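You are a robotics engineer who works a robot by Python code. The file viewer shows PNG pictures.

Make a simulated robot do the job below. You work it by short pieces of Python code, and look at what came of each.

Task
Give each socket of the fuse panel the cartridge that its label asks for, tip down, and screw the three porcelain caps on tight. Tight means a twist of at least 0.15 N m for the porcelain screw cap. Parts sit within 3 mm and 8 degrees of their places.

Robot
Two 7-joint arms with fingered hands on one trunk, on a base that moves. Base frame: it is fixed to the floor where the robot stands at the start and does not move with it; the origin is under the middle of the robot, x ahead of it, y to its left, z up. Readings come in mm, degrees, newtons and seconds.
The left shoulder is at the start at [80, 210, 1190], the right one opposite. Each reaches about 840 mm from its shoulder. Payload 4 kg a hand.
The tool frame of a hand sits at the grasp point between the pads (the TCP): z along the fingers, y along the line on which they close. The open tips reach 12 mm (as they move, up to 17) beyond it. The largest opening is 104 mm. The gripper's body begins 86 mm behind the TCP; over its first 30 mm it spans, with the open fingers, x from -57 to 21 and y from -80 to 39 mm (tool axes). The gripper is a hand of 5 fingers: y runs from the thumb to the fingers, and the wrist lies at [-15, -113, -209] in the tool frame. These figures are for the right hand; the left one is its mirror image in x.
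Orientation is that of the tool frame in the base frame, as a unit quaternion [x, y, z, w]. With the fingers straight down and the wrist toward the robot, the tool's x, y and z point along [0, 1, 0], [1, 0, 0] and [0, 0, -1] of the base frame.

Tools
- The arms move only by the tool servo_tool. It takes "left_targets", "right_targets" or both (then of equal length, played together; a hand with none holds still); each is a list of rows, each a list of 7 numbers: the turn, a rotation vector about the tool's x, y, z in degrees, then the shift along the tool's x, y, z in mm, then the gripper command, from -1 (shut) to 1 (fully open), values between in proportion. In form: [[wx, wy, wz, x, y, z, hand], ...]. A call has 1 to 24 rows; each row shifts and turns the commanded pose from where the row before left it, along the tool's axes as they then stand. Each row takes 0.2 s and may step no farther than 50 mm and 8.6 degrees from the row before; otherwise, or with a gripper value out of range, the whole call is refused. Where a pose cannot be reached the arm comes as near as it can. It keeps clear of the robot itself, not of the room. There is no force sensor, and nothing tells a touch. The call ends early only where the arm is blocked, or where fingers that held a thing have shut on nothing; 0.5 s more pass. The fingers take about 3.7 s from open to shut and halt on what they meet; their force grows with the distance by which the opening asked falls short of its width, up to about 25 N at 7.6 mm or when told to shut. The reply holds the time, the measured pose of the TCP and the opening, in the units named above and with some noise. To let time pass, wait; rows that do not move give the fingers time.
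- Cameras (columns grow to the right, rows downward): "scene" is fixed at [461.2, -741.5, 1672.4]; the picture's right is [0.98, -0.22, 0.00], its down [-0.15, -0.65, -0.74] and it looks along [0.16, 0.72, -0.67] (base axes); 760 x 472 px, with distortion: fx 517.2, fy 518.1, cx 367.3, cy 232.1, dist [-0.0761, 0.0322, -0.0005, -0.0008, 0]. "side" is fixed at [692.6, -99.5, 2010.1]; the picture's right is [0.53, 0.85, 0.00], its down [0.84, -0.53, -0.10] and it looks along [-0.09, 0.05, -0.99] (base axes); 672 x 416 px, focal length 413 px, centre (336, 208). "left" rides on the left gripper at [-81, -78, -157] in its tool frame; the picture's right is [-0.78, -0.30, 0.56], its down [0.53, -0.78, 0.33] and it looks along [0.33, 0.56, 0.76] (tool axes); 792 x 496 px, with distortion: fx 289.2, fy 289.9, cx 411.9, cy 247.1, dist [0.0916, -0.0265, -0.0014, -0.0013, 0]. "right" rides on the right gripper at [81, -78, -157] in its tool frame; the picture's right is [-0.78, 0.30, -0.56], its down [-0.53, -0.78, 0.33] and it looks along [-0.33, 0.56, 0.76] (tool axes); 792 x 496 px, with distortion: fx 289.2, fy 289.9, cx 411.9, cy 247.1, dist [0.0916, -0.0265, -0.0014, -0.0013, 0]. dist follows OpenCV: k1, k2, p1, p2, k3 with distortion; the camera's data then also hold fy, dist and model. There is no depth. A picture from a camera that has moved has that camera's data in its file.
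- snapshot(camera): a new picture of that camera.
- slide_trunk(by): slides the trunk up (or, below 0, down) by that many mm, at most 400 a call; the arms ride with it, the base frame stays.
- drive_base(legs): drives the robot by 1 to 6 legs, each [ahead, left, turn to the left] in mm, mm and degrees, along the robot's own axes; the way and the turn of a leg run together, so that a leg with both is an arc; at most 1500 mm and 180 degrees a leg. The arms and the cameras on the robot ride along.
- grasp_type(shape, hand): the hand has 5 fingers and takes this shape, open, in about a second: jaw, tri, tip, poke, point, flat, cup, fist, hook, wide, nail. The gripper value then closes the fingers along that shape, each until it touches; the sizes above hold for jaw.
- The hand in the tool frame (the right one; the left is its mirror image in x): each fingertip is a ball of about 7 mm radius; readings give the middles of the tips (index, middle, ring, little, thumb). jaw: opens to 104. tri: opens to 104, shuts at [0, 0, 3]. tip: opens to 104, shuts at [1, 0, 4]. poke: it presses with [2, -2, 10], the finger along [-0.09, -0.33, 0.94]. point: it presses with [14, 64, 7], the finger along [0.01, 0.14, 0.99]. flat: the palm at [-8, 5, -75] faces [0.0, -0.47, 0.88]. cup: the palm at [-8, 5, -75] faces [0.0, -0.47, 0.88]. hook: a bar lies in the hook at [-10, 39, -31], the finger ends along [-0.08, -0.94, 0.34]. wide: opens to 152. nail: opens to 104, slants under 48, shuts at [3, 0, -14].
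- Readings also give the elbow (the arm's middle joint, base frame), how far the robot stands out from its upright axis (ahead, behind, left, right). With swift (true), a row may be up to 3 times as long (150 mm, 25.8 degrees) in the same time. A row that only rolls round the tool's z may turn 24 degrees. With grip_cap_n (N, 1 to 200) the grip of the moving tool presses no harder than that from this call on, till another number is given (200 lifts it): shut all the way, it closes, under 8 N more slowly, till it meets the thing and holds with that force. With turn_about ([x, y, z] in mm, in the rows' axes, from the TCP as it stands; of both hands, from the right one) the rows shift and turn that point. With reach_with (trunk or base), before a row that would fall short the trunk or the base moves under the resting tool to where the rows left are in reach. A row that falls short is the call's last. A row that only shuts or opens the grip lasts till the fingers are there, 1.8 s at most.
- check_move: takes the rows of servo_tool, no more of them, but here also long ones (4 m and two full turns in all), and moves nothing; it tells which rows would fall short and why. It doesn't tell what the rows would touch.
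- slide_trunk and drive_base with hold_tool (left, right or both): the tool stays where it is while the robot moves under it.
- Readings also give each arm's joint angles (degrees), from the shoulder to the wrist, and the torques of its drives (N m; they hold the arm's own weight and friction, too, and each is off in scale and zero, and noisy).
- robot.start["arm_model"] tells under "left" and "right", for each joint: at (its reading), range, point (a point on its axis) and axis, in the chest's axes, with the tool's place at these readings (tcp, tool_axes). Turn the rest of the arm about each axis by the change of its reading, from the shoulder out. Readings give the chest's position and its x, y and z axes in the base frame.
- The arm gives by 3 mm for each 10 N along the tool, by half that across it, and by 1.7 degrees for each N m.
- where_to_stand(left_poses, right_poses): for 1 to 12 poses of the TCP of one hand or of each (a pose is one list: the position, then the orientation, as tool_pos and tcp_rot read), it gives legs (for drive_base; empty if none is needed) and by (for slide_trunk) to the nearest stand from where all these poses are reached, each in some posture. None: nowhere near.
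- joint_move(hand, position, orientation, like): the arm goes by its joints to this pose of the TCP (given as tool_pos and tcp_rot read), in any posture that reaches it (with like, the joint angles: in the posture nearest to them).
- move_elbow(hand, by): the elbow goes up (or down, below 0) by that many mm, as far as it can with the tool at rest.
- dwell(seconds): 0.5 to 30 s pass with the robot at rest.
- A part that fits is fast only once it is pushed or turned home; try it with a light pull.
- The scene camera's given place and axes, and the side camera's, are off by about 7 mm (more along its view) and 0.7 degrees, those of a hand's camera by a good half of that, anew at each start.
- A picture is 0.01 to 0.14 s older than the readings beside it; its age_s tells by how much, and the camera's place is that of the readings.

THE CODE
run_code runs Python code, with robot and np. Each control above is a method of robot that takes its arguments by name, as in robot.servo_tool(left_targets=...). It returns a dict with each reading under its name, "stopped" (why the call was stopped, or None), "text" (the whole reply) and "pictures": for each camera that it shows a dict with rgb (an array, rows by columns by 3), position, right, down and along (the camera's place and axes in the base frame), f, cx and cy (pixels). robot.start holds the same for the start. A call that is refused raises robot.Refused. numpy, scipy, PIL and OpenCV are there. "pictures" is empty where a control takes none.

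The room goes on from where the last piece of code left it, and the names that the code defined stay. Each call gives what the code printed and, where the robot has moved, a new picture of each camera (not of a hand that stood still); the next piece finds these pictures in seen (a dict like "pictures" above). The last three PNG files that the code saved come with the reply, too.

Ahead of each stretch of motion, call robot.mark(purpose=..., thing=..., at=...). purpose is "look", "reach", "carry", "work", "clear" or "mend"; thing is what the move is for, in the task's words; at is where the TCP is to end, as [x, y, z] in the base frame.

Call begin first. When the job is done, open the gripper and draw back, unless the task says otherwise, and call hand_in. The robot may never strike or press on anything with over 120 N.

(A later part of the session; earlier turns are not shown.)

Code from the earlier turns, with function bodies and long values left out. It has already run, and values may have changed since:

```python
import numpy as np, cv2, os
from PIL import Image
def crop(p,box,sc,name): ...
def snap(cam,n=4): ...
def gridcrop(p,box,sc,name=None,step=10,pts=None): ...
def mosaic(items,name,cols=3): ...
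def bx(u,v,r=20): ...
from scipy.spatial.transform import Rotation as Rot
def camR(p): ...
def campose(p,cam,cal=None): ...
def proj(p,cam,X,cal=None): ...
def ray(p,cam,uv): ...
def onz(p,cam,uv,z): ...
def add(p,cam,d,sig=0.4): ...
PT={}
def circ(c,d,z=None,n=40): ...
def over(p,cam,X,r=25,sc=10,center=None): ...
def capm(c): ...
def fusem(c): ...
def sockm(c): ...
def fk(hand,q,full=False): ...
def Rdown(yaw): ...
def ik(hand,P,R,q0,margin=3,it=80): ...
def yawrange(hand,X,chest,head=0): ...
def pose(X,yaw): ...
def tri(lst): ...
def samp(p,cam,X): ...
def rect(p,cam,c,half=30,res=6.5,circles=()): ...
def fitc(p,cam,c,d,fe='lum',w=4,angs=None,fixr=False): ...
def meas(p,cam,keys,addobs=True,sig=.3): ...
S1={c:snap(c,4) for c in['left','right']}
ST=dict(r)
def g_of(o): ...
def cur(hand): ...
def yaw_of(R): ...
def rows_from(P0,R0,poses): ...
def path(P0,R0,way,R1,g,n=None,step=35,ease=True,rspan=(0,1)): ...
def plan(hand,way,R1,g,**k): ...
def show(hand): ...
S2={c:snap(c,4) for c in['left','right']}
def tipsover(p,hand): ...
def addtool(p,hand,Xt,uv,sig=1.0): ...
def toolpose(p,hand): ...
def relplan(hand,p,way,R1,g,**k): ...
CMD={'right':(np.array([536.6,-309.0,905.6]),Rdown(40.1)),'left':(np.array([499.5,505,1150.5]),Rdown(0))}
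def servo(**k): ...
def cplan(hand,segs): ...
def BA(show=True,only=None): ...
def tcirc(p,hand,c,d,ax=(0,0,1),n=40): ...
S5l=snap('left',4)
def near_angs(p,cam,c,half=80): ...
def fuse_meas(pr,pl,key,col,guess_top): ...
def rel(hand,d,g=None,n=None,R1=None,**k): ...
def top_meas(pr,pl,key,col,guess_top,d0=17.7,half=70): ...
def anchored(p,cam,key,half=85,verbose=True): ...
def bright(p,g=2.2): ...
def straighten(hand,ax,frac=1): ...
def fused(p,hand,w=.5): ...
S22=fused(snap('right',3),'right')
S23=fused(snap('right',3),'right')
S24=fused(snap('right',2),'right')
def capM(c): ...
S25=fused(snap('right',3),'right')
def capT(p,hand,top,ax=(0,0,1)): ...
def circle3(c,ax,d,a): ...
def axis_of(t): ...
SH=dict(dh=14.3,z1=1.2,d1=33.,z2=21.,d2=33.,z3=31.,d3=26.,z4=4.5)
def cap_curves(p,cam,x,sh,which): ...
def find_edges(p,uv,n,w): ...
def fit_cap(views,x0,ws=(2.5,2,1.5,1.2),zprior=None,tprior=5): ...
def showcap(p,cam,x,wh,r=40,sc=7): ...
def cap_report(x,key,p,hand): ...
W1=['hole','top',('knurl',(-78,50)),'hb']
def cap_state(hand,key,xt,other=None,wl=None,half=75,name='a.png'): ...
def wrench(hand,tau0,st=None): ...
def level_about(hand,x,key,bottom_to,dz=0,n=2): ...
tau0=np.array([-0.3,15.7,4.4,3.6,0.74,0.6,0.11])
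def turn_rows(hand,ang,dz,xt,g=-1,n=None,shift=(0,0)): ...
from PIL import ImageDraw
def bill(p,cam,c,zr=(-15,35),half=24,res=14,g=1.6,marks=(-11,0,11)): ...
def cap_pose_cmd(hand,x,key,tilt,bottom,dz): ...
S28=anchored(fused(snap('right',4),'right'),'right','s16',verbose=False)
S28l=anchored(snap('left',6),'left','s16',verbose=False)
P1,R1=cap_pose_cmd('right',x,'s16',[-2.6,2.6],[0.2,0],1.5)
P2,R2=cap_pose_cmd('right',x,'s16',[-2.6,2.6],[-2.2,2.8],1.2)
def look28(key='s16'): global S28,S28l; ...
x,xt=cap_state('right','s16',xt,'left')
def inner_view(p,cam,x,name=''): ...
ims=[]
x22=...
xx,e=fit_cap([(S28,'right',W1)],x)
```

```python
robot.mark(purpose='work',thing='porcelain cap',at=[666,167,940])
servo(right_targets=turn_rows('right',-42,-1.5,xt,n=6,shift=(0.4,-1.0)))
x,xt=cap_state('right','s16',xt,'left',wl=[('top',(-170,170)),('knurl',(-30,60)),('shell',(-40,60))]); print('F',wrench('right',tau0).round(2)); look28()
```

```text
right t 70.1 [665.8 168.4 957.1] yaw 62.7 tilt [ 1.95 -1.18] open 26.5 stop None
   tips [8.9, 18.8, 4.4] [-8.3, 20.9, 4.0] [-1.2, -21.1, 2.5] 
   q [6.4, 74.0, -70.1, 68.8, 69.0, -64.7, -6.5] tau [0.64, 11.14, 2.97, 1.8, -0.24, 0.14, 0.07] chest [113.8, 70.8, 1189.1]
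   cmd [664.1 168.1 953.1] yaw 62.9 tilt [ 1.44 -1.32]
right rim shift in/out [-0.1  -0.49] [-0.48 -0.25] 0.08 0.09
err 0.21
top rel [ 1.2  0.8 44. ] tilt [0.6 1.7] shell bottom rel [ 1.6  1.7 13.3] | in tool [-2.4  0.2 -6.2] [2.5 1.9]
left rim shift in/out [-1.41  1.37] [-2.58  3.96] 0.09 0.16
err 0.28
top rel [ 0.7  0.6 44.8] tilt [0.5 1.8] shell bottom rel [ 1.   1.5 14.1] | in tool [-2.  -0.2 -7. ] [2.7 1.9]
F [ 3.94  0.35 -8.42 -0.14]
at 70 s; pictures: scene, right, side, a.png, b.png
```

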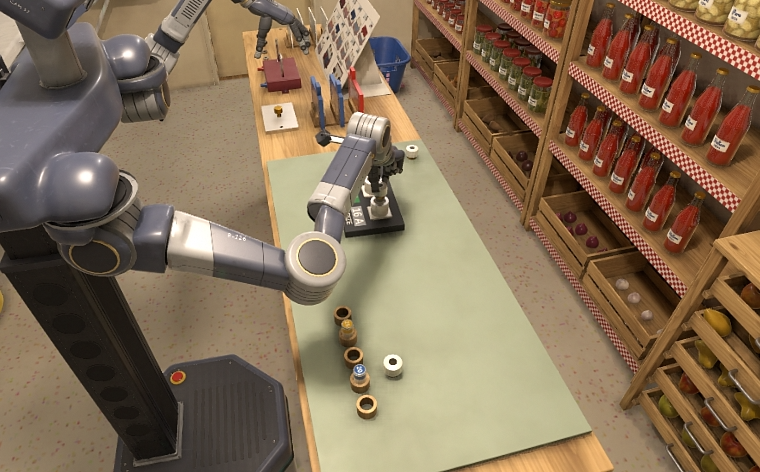

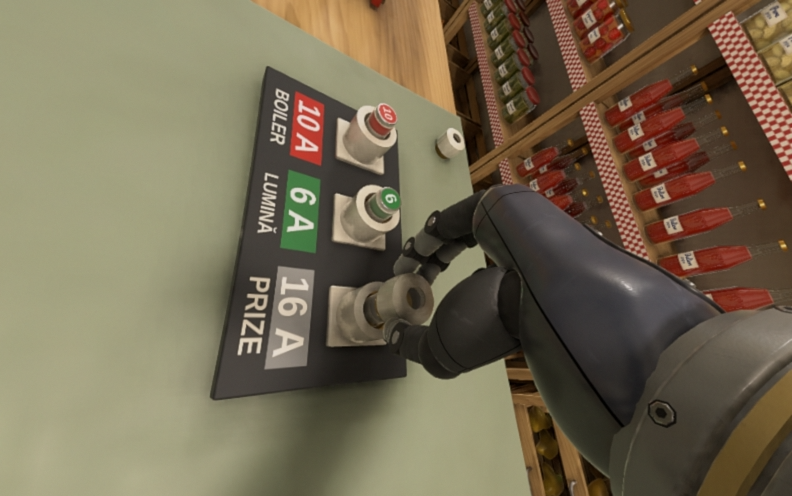

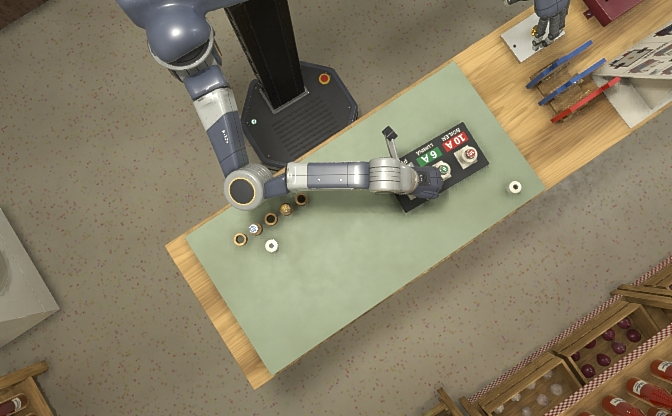

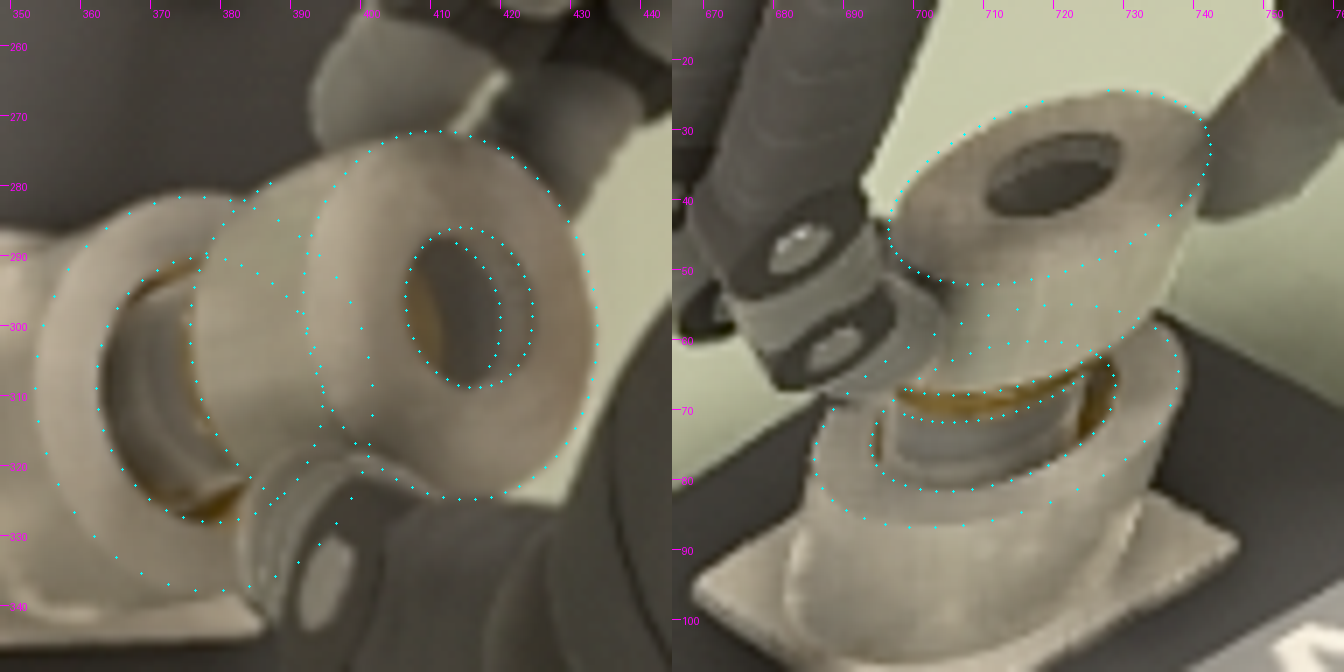

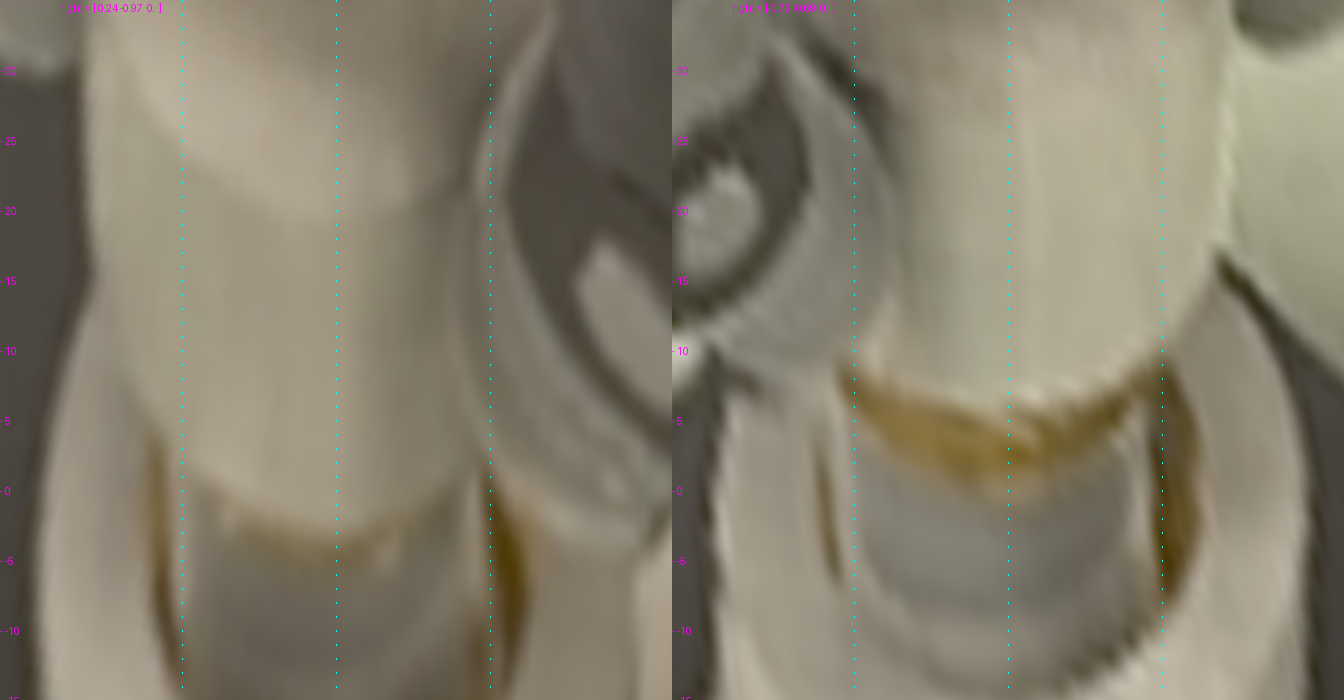

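```python
robot.mark(purpose='mend',thing='porcelain cap',at=[666,167,950])
print(ST['right_joint torques'])
servo(right_targets=rel('right',[2.0,4.0,-1.0],n=4,ease=False))
WL2=[('top',(-170,170)),'hole',('knurl',(-20,70)),('shell',(-40,60))]
x,xt=cap_state('right','s16',xt,'left',wl=WL2); print('F',wrench('right',tau0).round(2)); look28()
```

```text
[0.64, 11.14, 2.97, 1.8, -0.24, 0.14, 0.07]
right t 71.4 [667.4 170.4 953.3] yaw 62.6 tilt [ 1.62 -1.58] open 26.5 stop None
   tips [8.9, 18.8, 4.4] [-8.3, 19.6, 4.0] [0.5, -21.2, 2.9] 
   q [5.5, 73.9, -70.3, 67.5, 68.8, -64.7, -6.7] tau [-1.63, 15.05, 6.16, 2.98, 0.17, 1.37, 0.08] chest [113.4, 70.8, 1189.6]
   cmd [666.1 172.1 952.1] yaw 62.9 tilt [ 1.44 -1.32]
right rim shift in/out [0.74 0.04] [0.4  0.42] 0.09 0.13
err 0.16
top rel [ 2.   3.3 38.8] tilt [-0.4 -1.5] shell bottom rel [1.8 2.5 8.1] | in tool [-1.6  0.2 -5.7] [ 1.8 -0.9]
left rim shift in/out [2.06 1.68] [0.82 4.1 ] 0.11 0.24
err 0.2
top rel [ 1.6  3.1 39.3] tilt [-0.6 -0.9] shell bottom rel [1.2 2.7 8.6] | in tool [-1.3 -0.2 -6.3] [ 2.3 -0.5]
F [ 4.    2.83 -1.01 -0.  ]
at 71 s; pictures: scene, right, side, a.png, b.png
```

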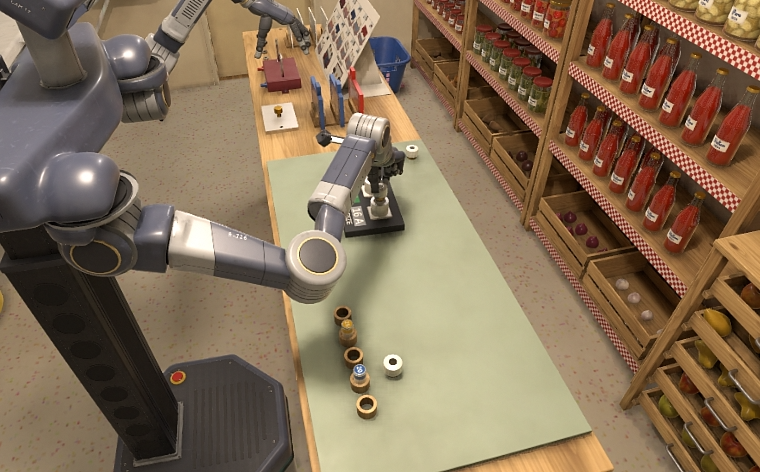

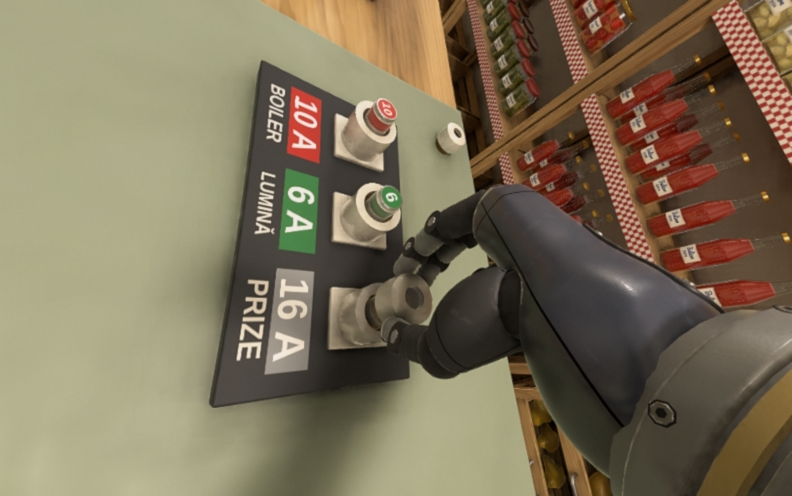

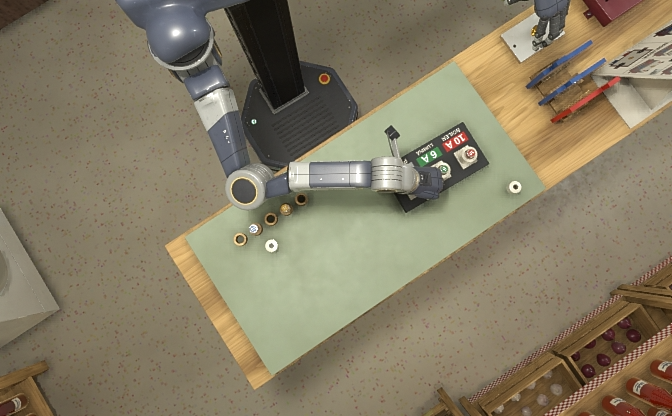

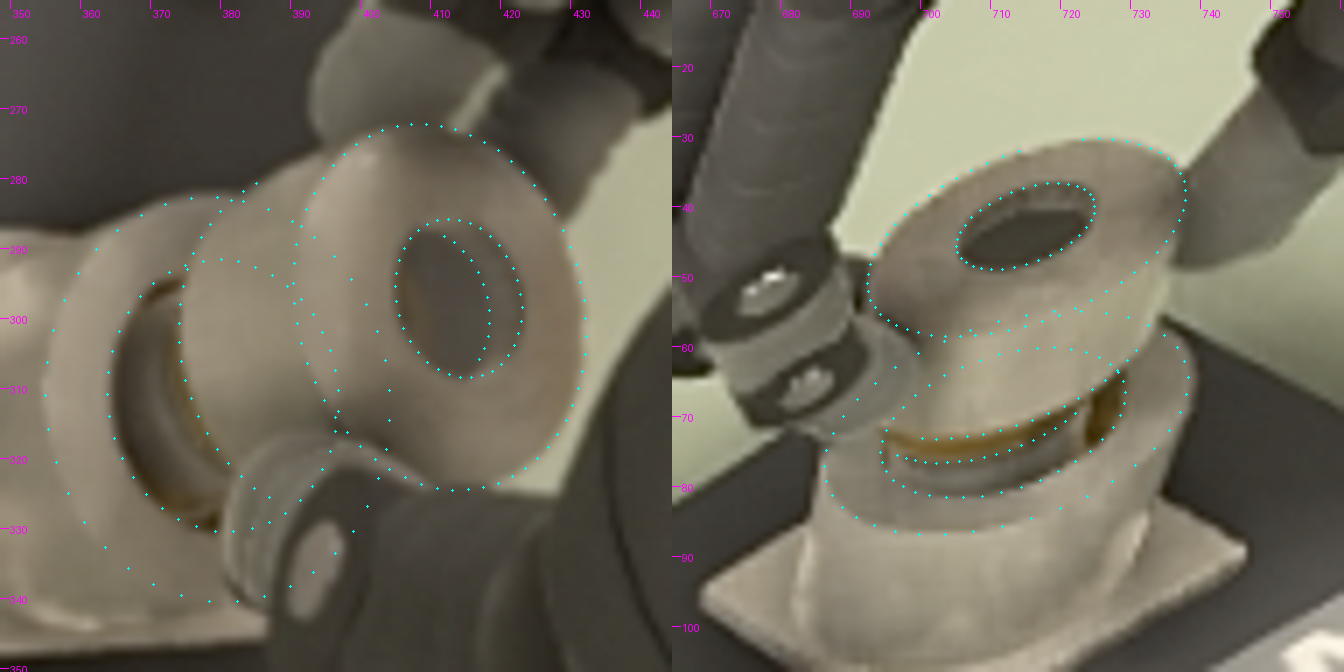

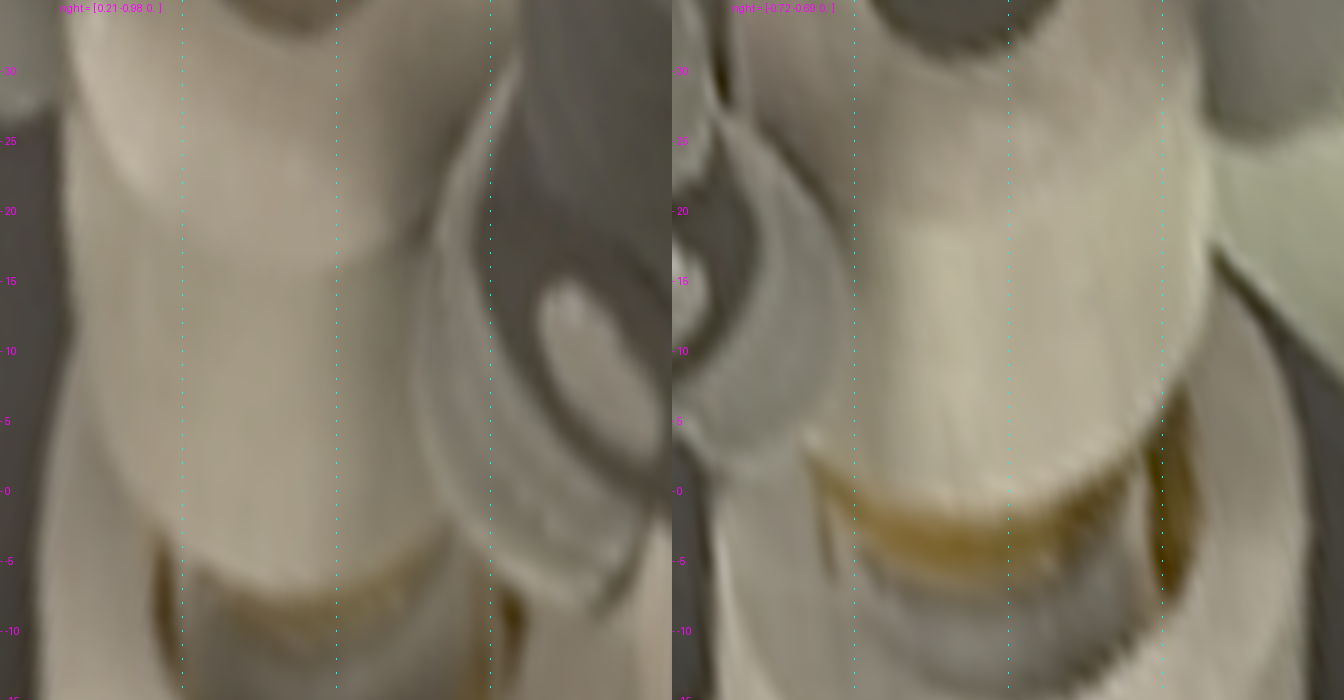

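```python
robot.mark(purpose='carry',thing='porcelain cap',at=[666,167,940])
servo(right_targets=rel('right',[-1.9,-4.2,-5.5],n=3,ease=False))
tau0=np.array(ST['right_joint torques'])
x,xt=cap_state('right','s16',xt,'left',wl=WL2); look28()
```

```text
right t 72.5 [666.9 167.5 949. ] yaw 62.7 tilt [ 1.76 -1.49] open 26.5 stop None
   tips [8.9, 18.8, 4.4] [-8.3, 19.6, 4.0] [0.5, -21.2, 2.9] 
   q [6.3, 73.1, -70.5, 68.3, 68.4, -64.3, -6.8] tau [-0.35, 14.16, 5.55, 3.32, 0.02, 0.91, 0.08] chest [113.5, 71.1, 1189.6]
   cmd [664.2 167.9 946.6] yaw 62.9 tilt [ 1.44 -1.32]
right rim shift in/out [0.44 0.16] [0.1 0.5] 0.09 0.05
err 0.2
top rel [ 1.   0.2 34.3] tilt [-0.6 -0.6] shell bottom rel [ 0.7 -0.1  3.6] | in tool [-1.6  0.1 -5.8] [ 2.5 -0.3]
left rim shift in/out [1.79 1.86] [-0.28  4.06] 0.1 0.35
err 0.21
top rel [ 0.8  0.1 34.6] tilt [-0.5 -0.3] shell bottom rel [ 0.5 -0.   3.8] | in tool [-1.4 -0.1 -6. ] [ 2.6 -0.1]
at 72 s; pictures: scene, right, side, a.png, b.png
```

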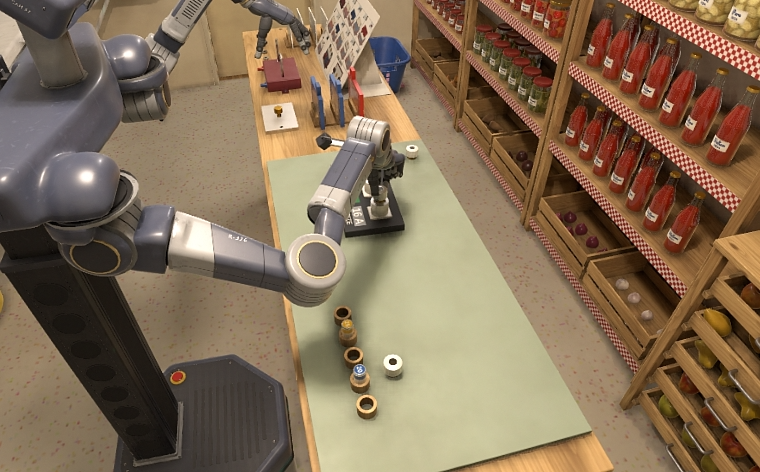

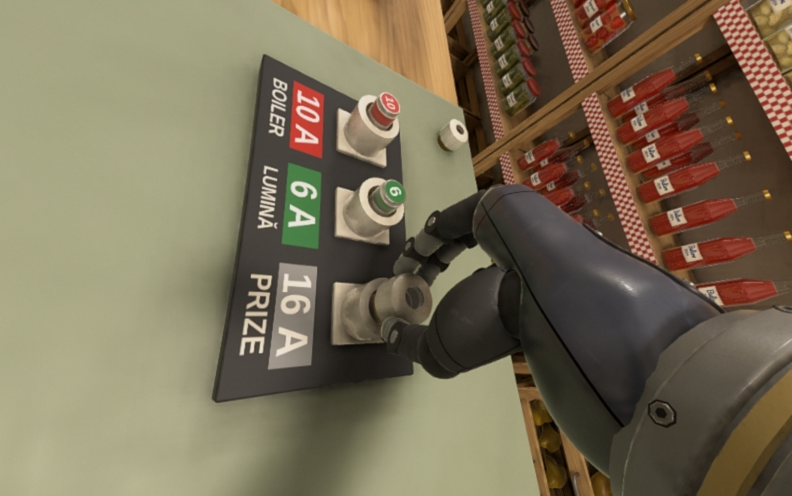

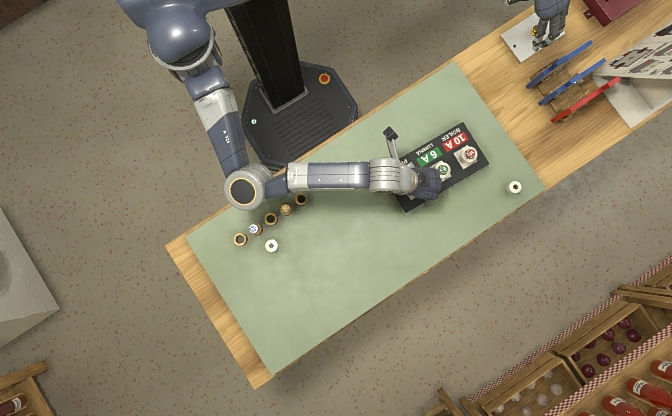

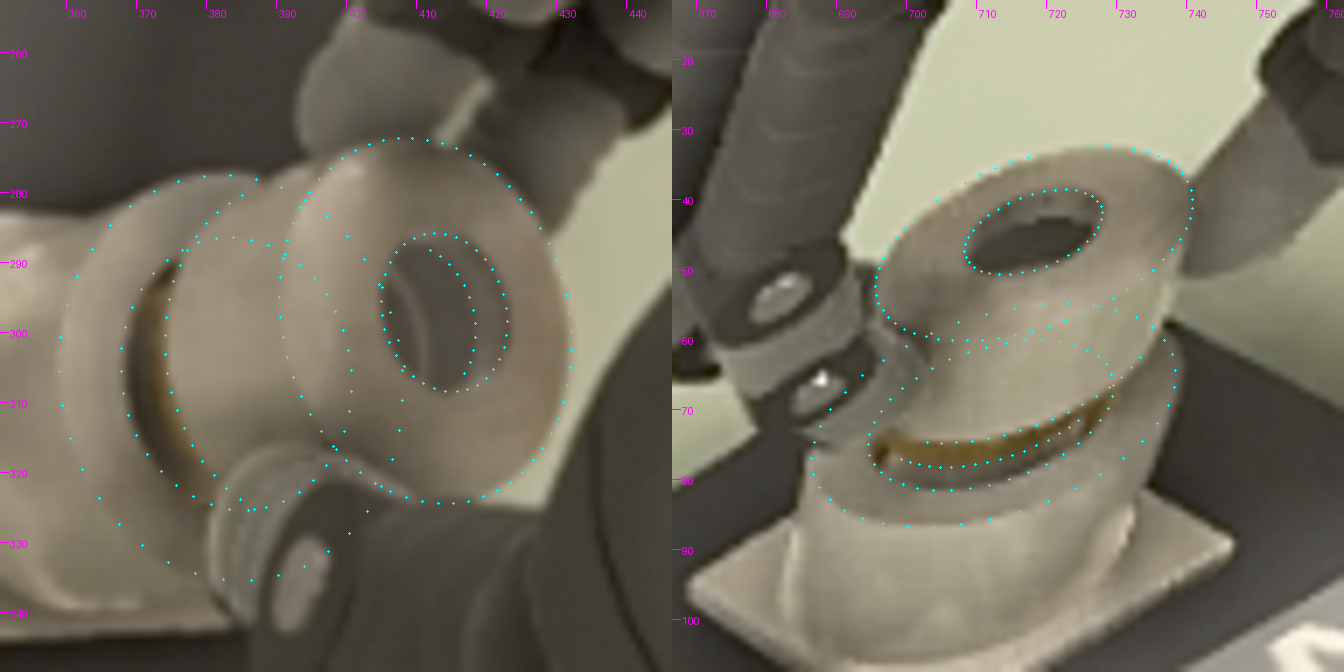

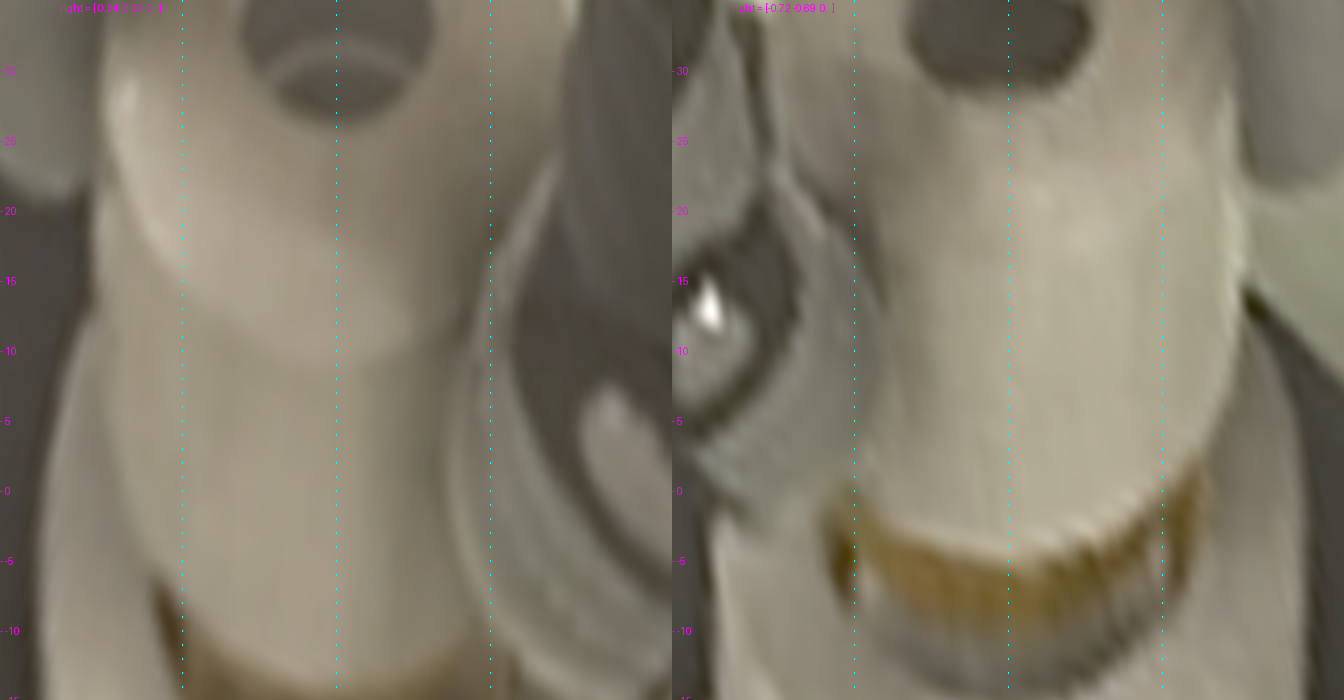

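```python
servo(right_targets=rel('right',[-0.1,0,-8],n=3,ease=False))
x,xt=cap_state('right','s16',xt,'left',wl=WL2); print('F',wrench('right',tau0).round(2)); look28()
```

```text
right t 73.3 [665.7 167.3 945.6] yaw 62.6 tilt [ 2.06 -1.21] open 26.0 stop None
   tips [8.9, 18.8, 4.4] [-9.4, 20.9, 4.3] [0.5, -21.8, 3.1] 
   q [6.5, 72.4, -70.5, 68.5, 68.0, -63.7, -7.0] tau [-0.14, 9.73, 2.03, 1.79, -0.14, 0.03, 0.08] chest [113.2, 70.1, 1190.7]
   cmd [664.1 167.9 938.6] yaw 62.9 tilt [ 1.44 -1.32]
right rim shift in/out [-0.49 -0.24] [-0.69  0.05] 0.16 0.08
err 0.23
top rel [ 0.7 -0.4 31.7] tilt [0.1 0.2] shell bottom rel [ 0.8 -0.3  1. ] | in tool [-1.9  0.2 -6.5] [2.3 0.3]
left rim shift in/out [2.42 1.18] [-0.02  2.62] 0.27 0.25
err 0.2
top rel [ 0.4 -0.5 31.9] tilt [-0.   0.2] shell bottom rel [ 0.4 -0.4  1.2] | in tool [-1.7 -0.  -6.8] [2.5 0.2]
F [  0.57   0.95 -10.15  -0.08]
at 73 s; pictures: scene, right, side, a.png, b.png
```

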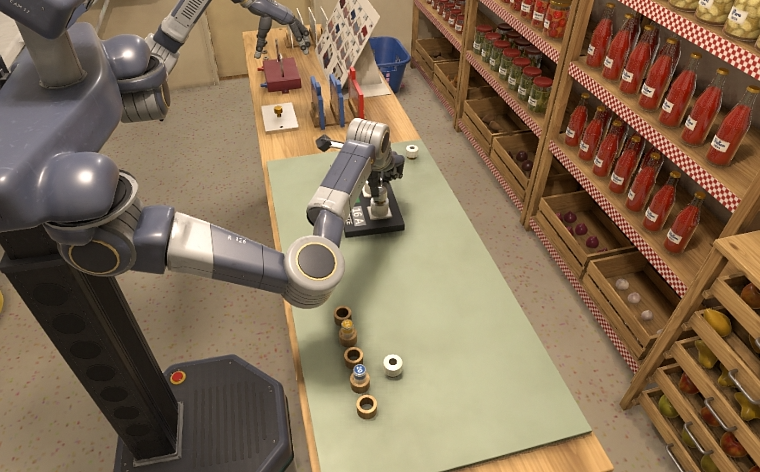

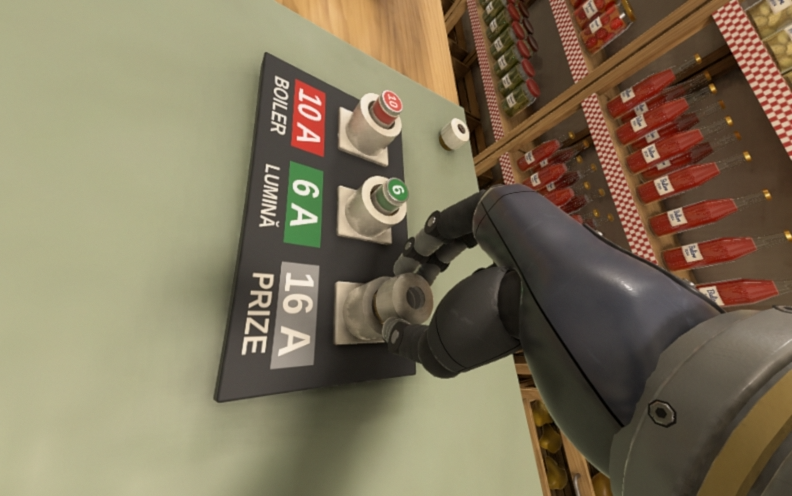

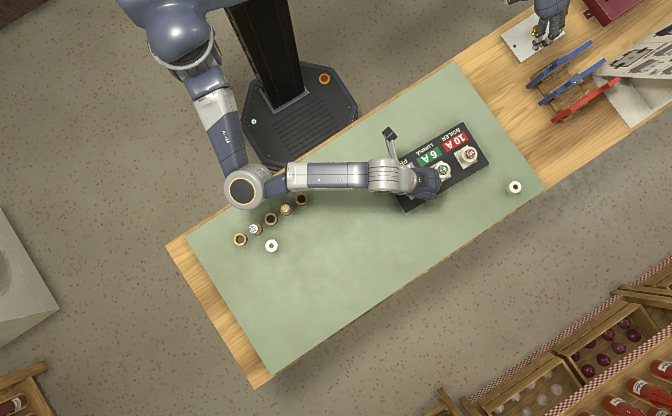

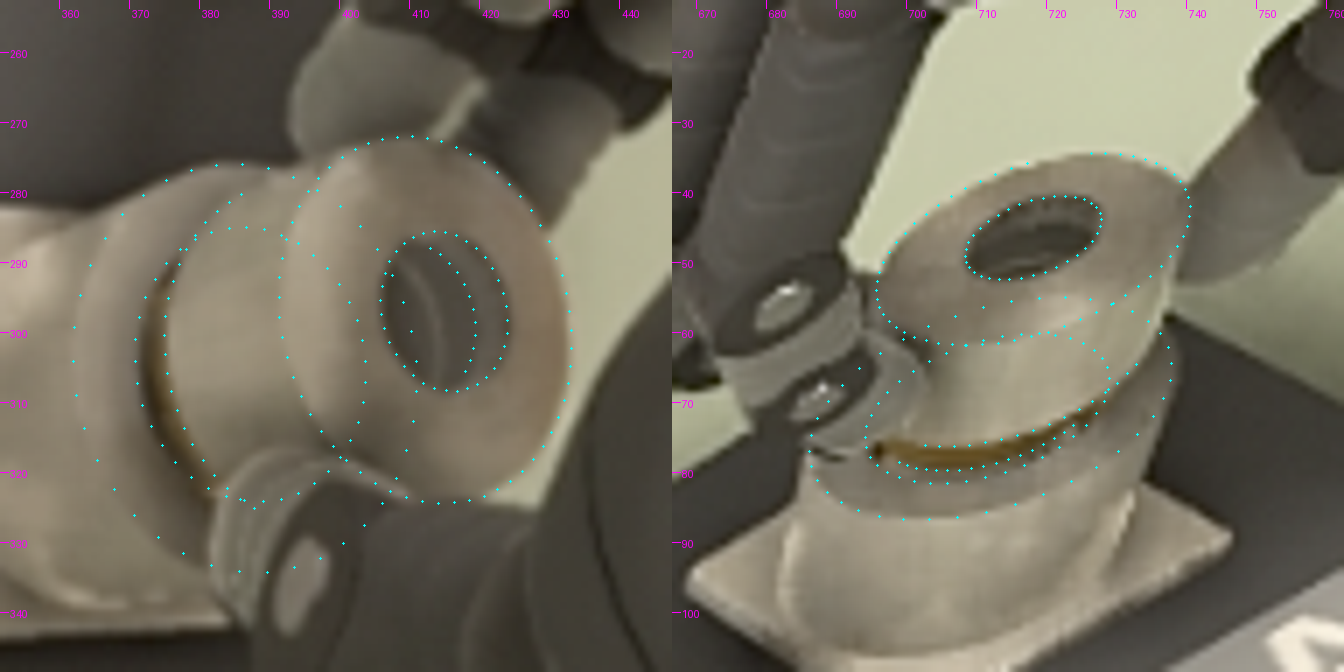

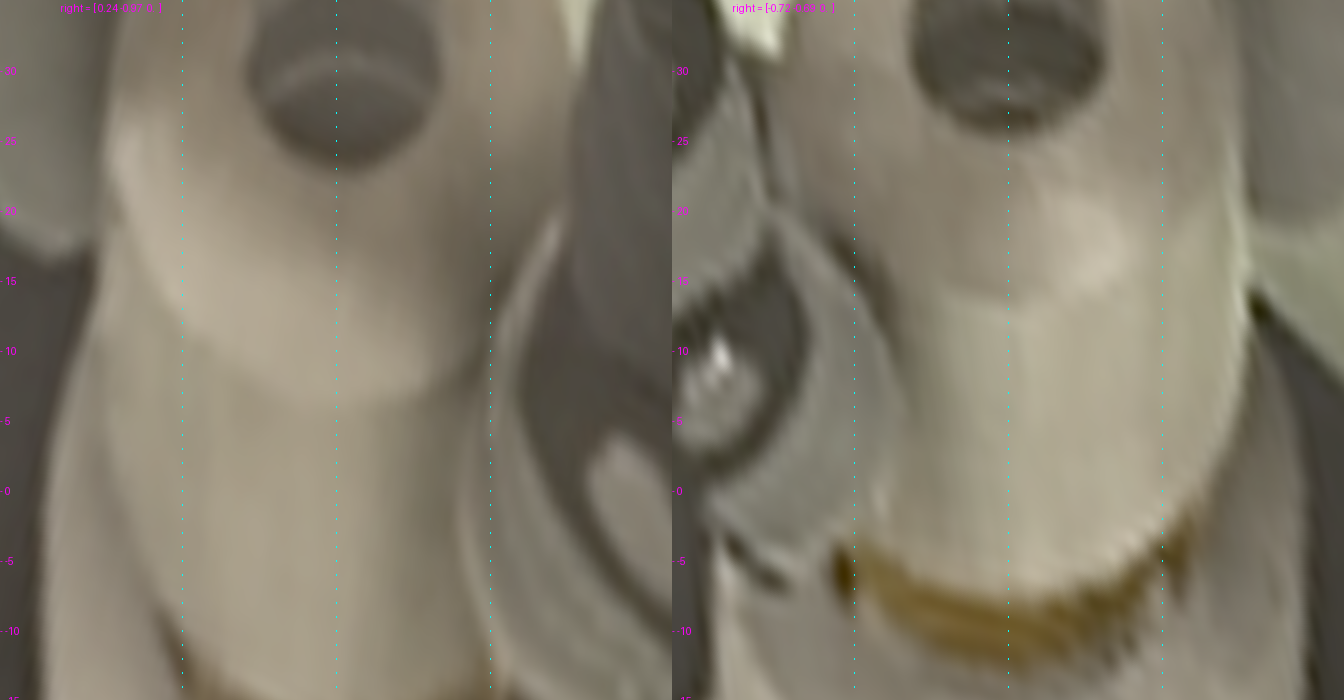

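```python
robot.mark(purpose='work',thing='porcelain cap',at=[666,167,940])
servo(right_targets=turn_rows('right',-58,1.0,xt,n=7,shift=(-0.3,0.2)))
WL3=[('top',(-170,170)),'hole',('knurl',(-60,50)),('shell',(-40,40))]
x,xt=cap_state('right','s16',xt,'left',wl=WL3); print('F',wrench('right',tau0).round(2)); look28()
```

```text
right t 75.1 [665.8 168.4 945.8] yaw 5.2 tilt [ 0.08 -1.78] open 26.3 stop None
   tips [8.9, 18.8, 4.4] [-9.4, 20.9, 4.3] [0.5, -21.8, 3.1] 
   q [-4.4, 74.3, -75.0, 71.3, 35.5, -84.7, 65.4] tau [-0.03, 11.45, 2.47, 0.95, -0.44, -0.04, 0.09] chest [113.3, 70.6, 1191.1]
   cmd [664.9 168.9 939.6] yaw 4.9 tilt [-0.35 -1.92]
right rim shift in/out [-0.24  0.31] [-2.11  2.72] 0.09 0.14
err 0.15
top rel [-0.4  0.3 32.8] tilt [-0.1 -0.5] shell bottom rel [-0.4  0.1  2.1] | in tool [-1.5 -0.1 -7.4] [ 1.4 -0.2]
left rim shift in/out [-1.88  0.49] [ 0.21 -0.5 ] 0.43 0.03
err 0.21
top rel [ 0.3 -0.4 31.3] tilt [-0.   0.1] shell bottom rel [ 0.3 -0.3  0.5] | in tool [-2.2  0.6 -5.8] [ 1.9 -0. ]
F [ 3.48 -2.77 -6.7  -0.16]
at 75 s; pictures: scene, right, side, a.png, b.png
```

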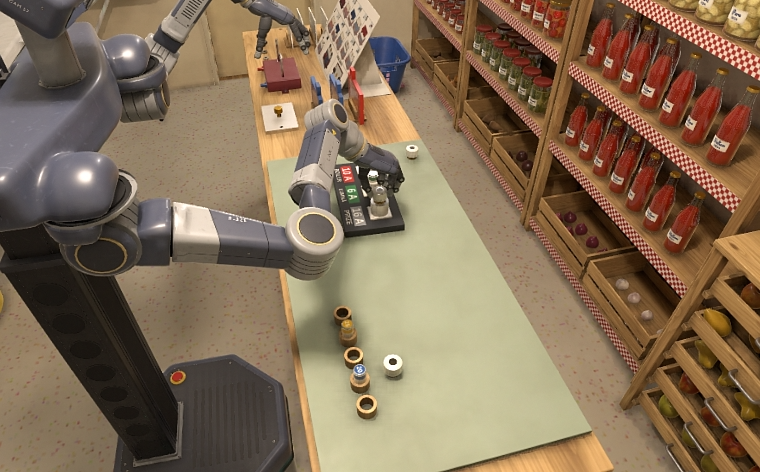

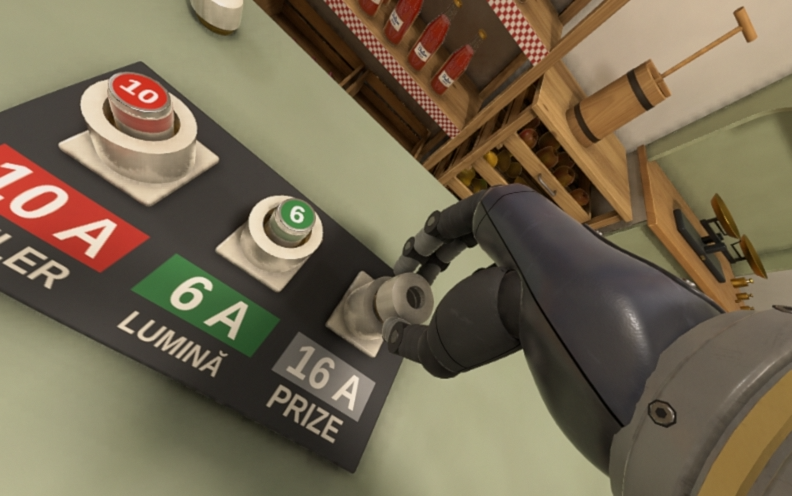

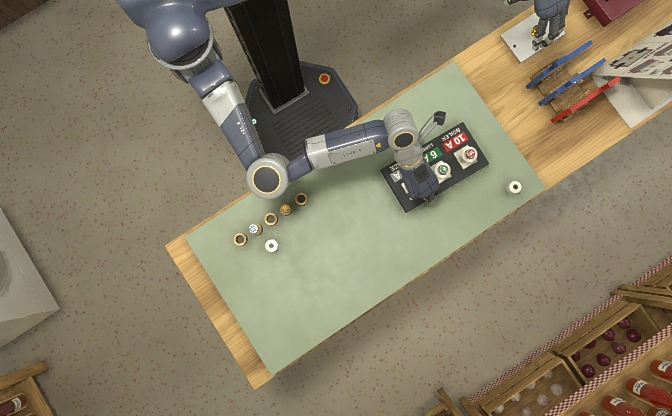

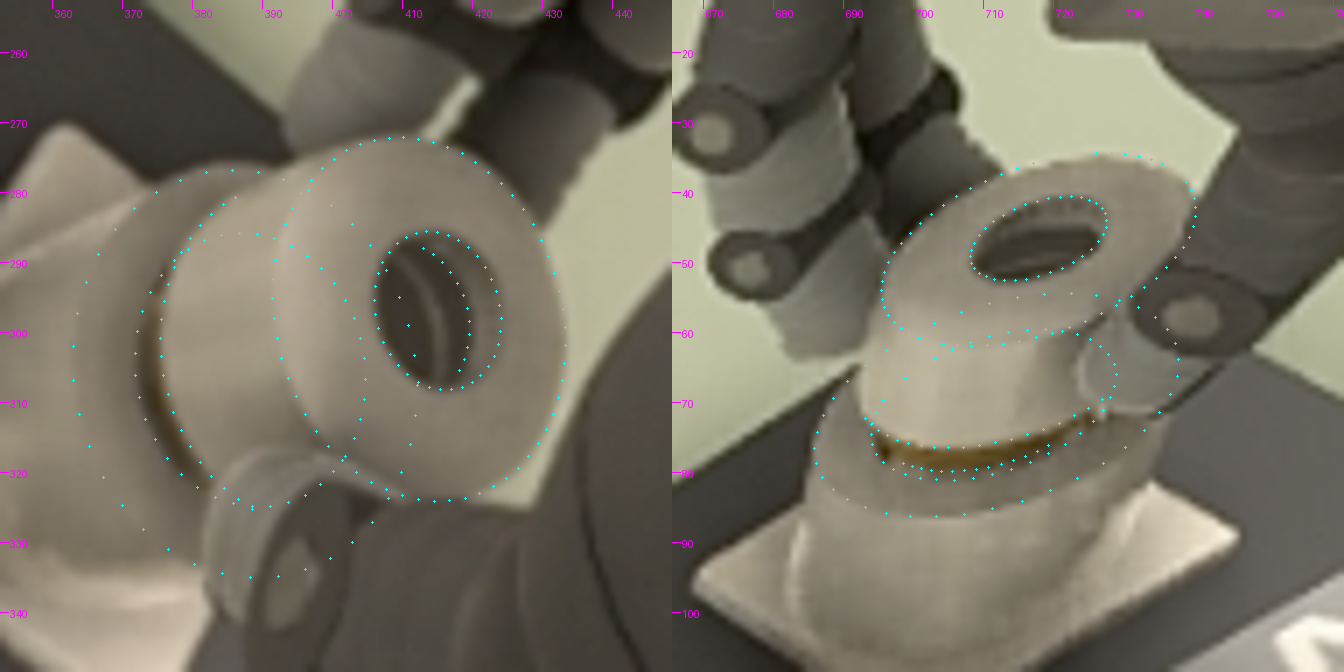

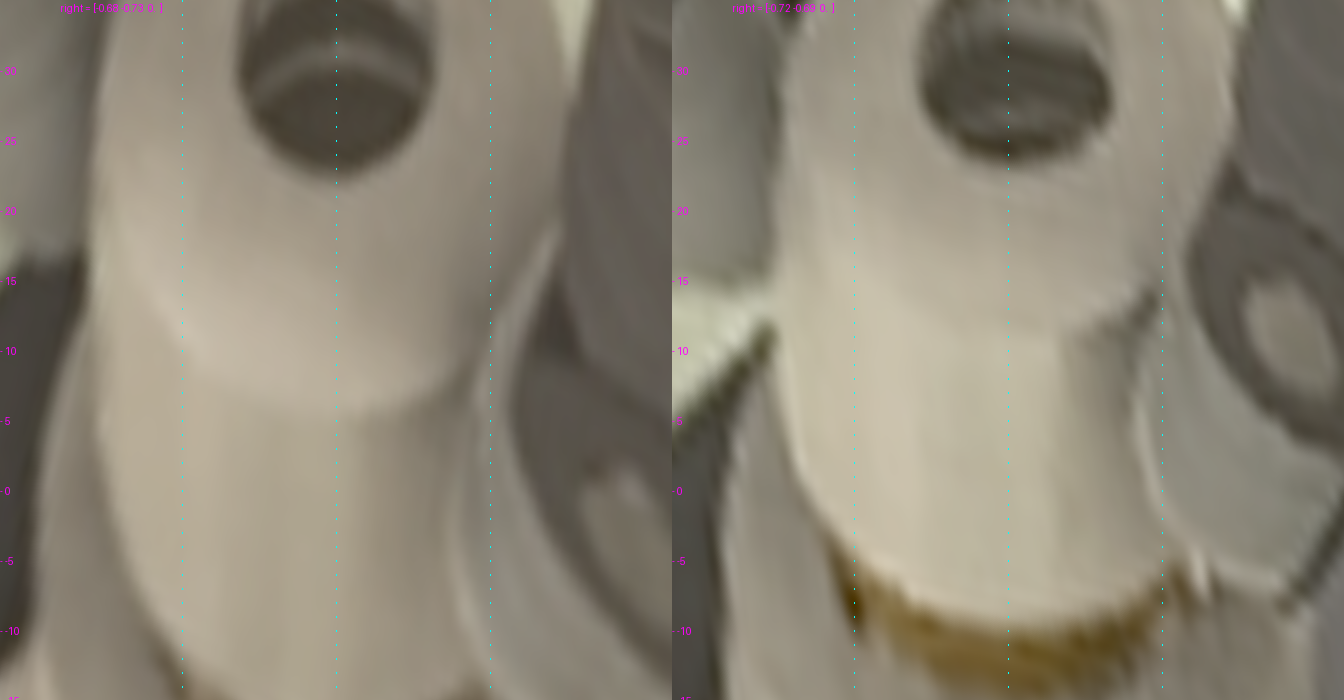

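```python
def reg_to(ref,p,cam):
    # correct p's pose so that the label plane of the panel matches ref
    c=(PT['pNL']+PT['pNR'])/2+[35,0,0]
    def R_(q,cm):
        gx=np.arange(-28,24,.5); gy=np.arange(-125,125,.5)
        X=np.stack([c[0]+gx[:,None]+0*gy[None],c[1]+gy[None]+0*gx[:,None],np.full((len(gx),len(gy)),c[2])],-1)
        return samp(q,cm,X).mean(-1).astype(np.float32)
    A=R_(*ref);B=R_(p,cam); hp=lambda I:(I-cv2.GaussianBlur(I,(0,0),8))/(cv2.GaussianBlur(I,(0,0),12)+10)
    (dy,dx),resp=cv2.phaseCorrelate(cv2.GaussianBlur(hp(A),(0,0),1),cv2.GaussianBlur(hp(B),(0,0),1))
    W=np.array([[1,0,0],[0,1,0]],np.float32)
    cc,W=cv2.findTransformECC(hp(A),hp(B),W,cv2.MOTION_TRANSLATION,(3,100,1e-5),None,9)
    q=dict(p); q['position']=p['position']-np.array([W[1,2]*.5,W[0,2]*.5,0]); return q,cc
REFL={k:(anchored(S5l,'left',k,180,False),'left') for k in('s16','s6','s10')}
def cap_height(key,pl=None,z0=30,wh=('hole','top')):
    q,cc=reg_to(REFL[key],pl or snap('left',4),'left'); best=[]
    for z in np.arange(z0-8,z0+4,.2):
        uv,n=cap_curves(q,'left',np.r_[PT[key]+[0,0,z],0,0],SH,wh); e,w=find_edges(q,uv,n,1.5)
        best.append((np.sum(w*np.exp(-(((uv-e)*n).sum(1)/.5)**2)),z))
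    s=np.array(best); k=s[:,0].argmax(); m=(np.abs(s[:,1]-s[k,1])<1.3); wv=s[m,0]**4
    return round((s[m,1]*wv).sum()/wv.sum(),2),round(s[k,0]),round(cc,2)
print(cap_height('s16'))
xt=(np.array([-1.8,.1,-6.6]),np.array([np.radians(2.),0,1]))
rows=turn_rows('right',-58,-0.3,xt,n=7); print(robot.check_move(right_targets=rows)['text'])
servo(right_targets=rows)
print(cap_height('s16'))
x,xt2=cap_state('right','s16',xt); print('F',wrench('right',tau0).round(2)); look28()
```

```text
(np.float64(31.15), 43, 0.99)
every row is in reach
right fingertips at the last pose, as now bent (base frame): [[686.0, 157.0, 937.0], [673.0, 145.0, 937.0], [646.0, 156.0, 1008.0], [637.0, 150.0, 1013.0], [655.0, 184.0, 938.0]]
right t 76.8 [667.3 168.6 944.7] yaw -52.8 tilt [-1.27 -0.91] open 26.3 stop None
   tips [8.9, 18.8, 4.4] [-9.4, 20.9, 4.3] [0.3, -21.9, 2.7] 
   q [-28.0, 79.7, -68.4, 35.6, 31.7, -108.0, 106.5] tau [0.04, 13.7, 2.11, 1.78, -0.32, -0.5, 0.06] chest [113.7, 71.3, 1189.5]
   cmd [666.3 168.3 939.3] yaw -53.1 tilt [-1.82 -0.72]
(np.float64(30.81), 24, 0.97)
right rim shift in/out [0.35 0.18] [-0.16  3.38] 0.1 0.16
err 0.17
top rel [-0.1  0.2 31.9] tilt [ 0.2 -0.4] shell bottom rel [-0.   0.   1.1] | in tool [-1.3  0.2 -6.7] [1.5 0.5]
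F [-2.12 -5.29  0.8  -0.12]
at 77 s; pictures: scene, right, side, a.png, b.png
```

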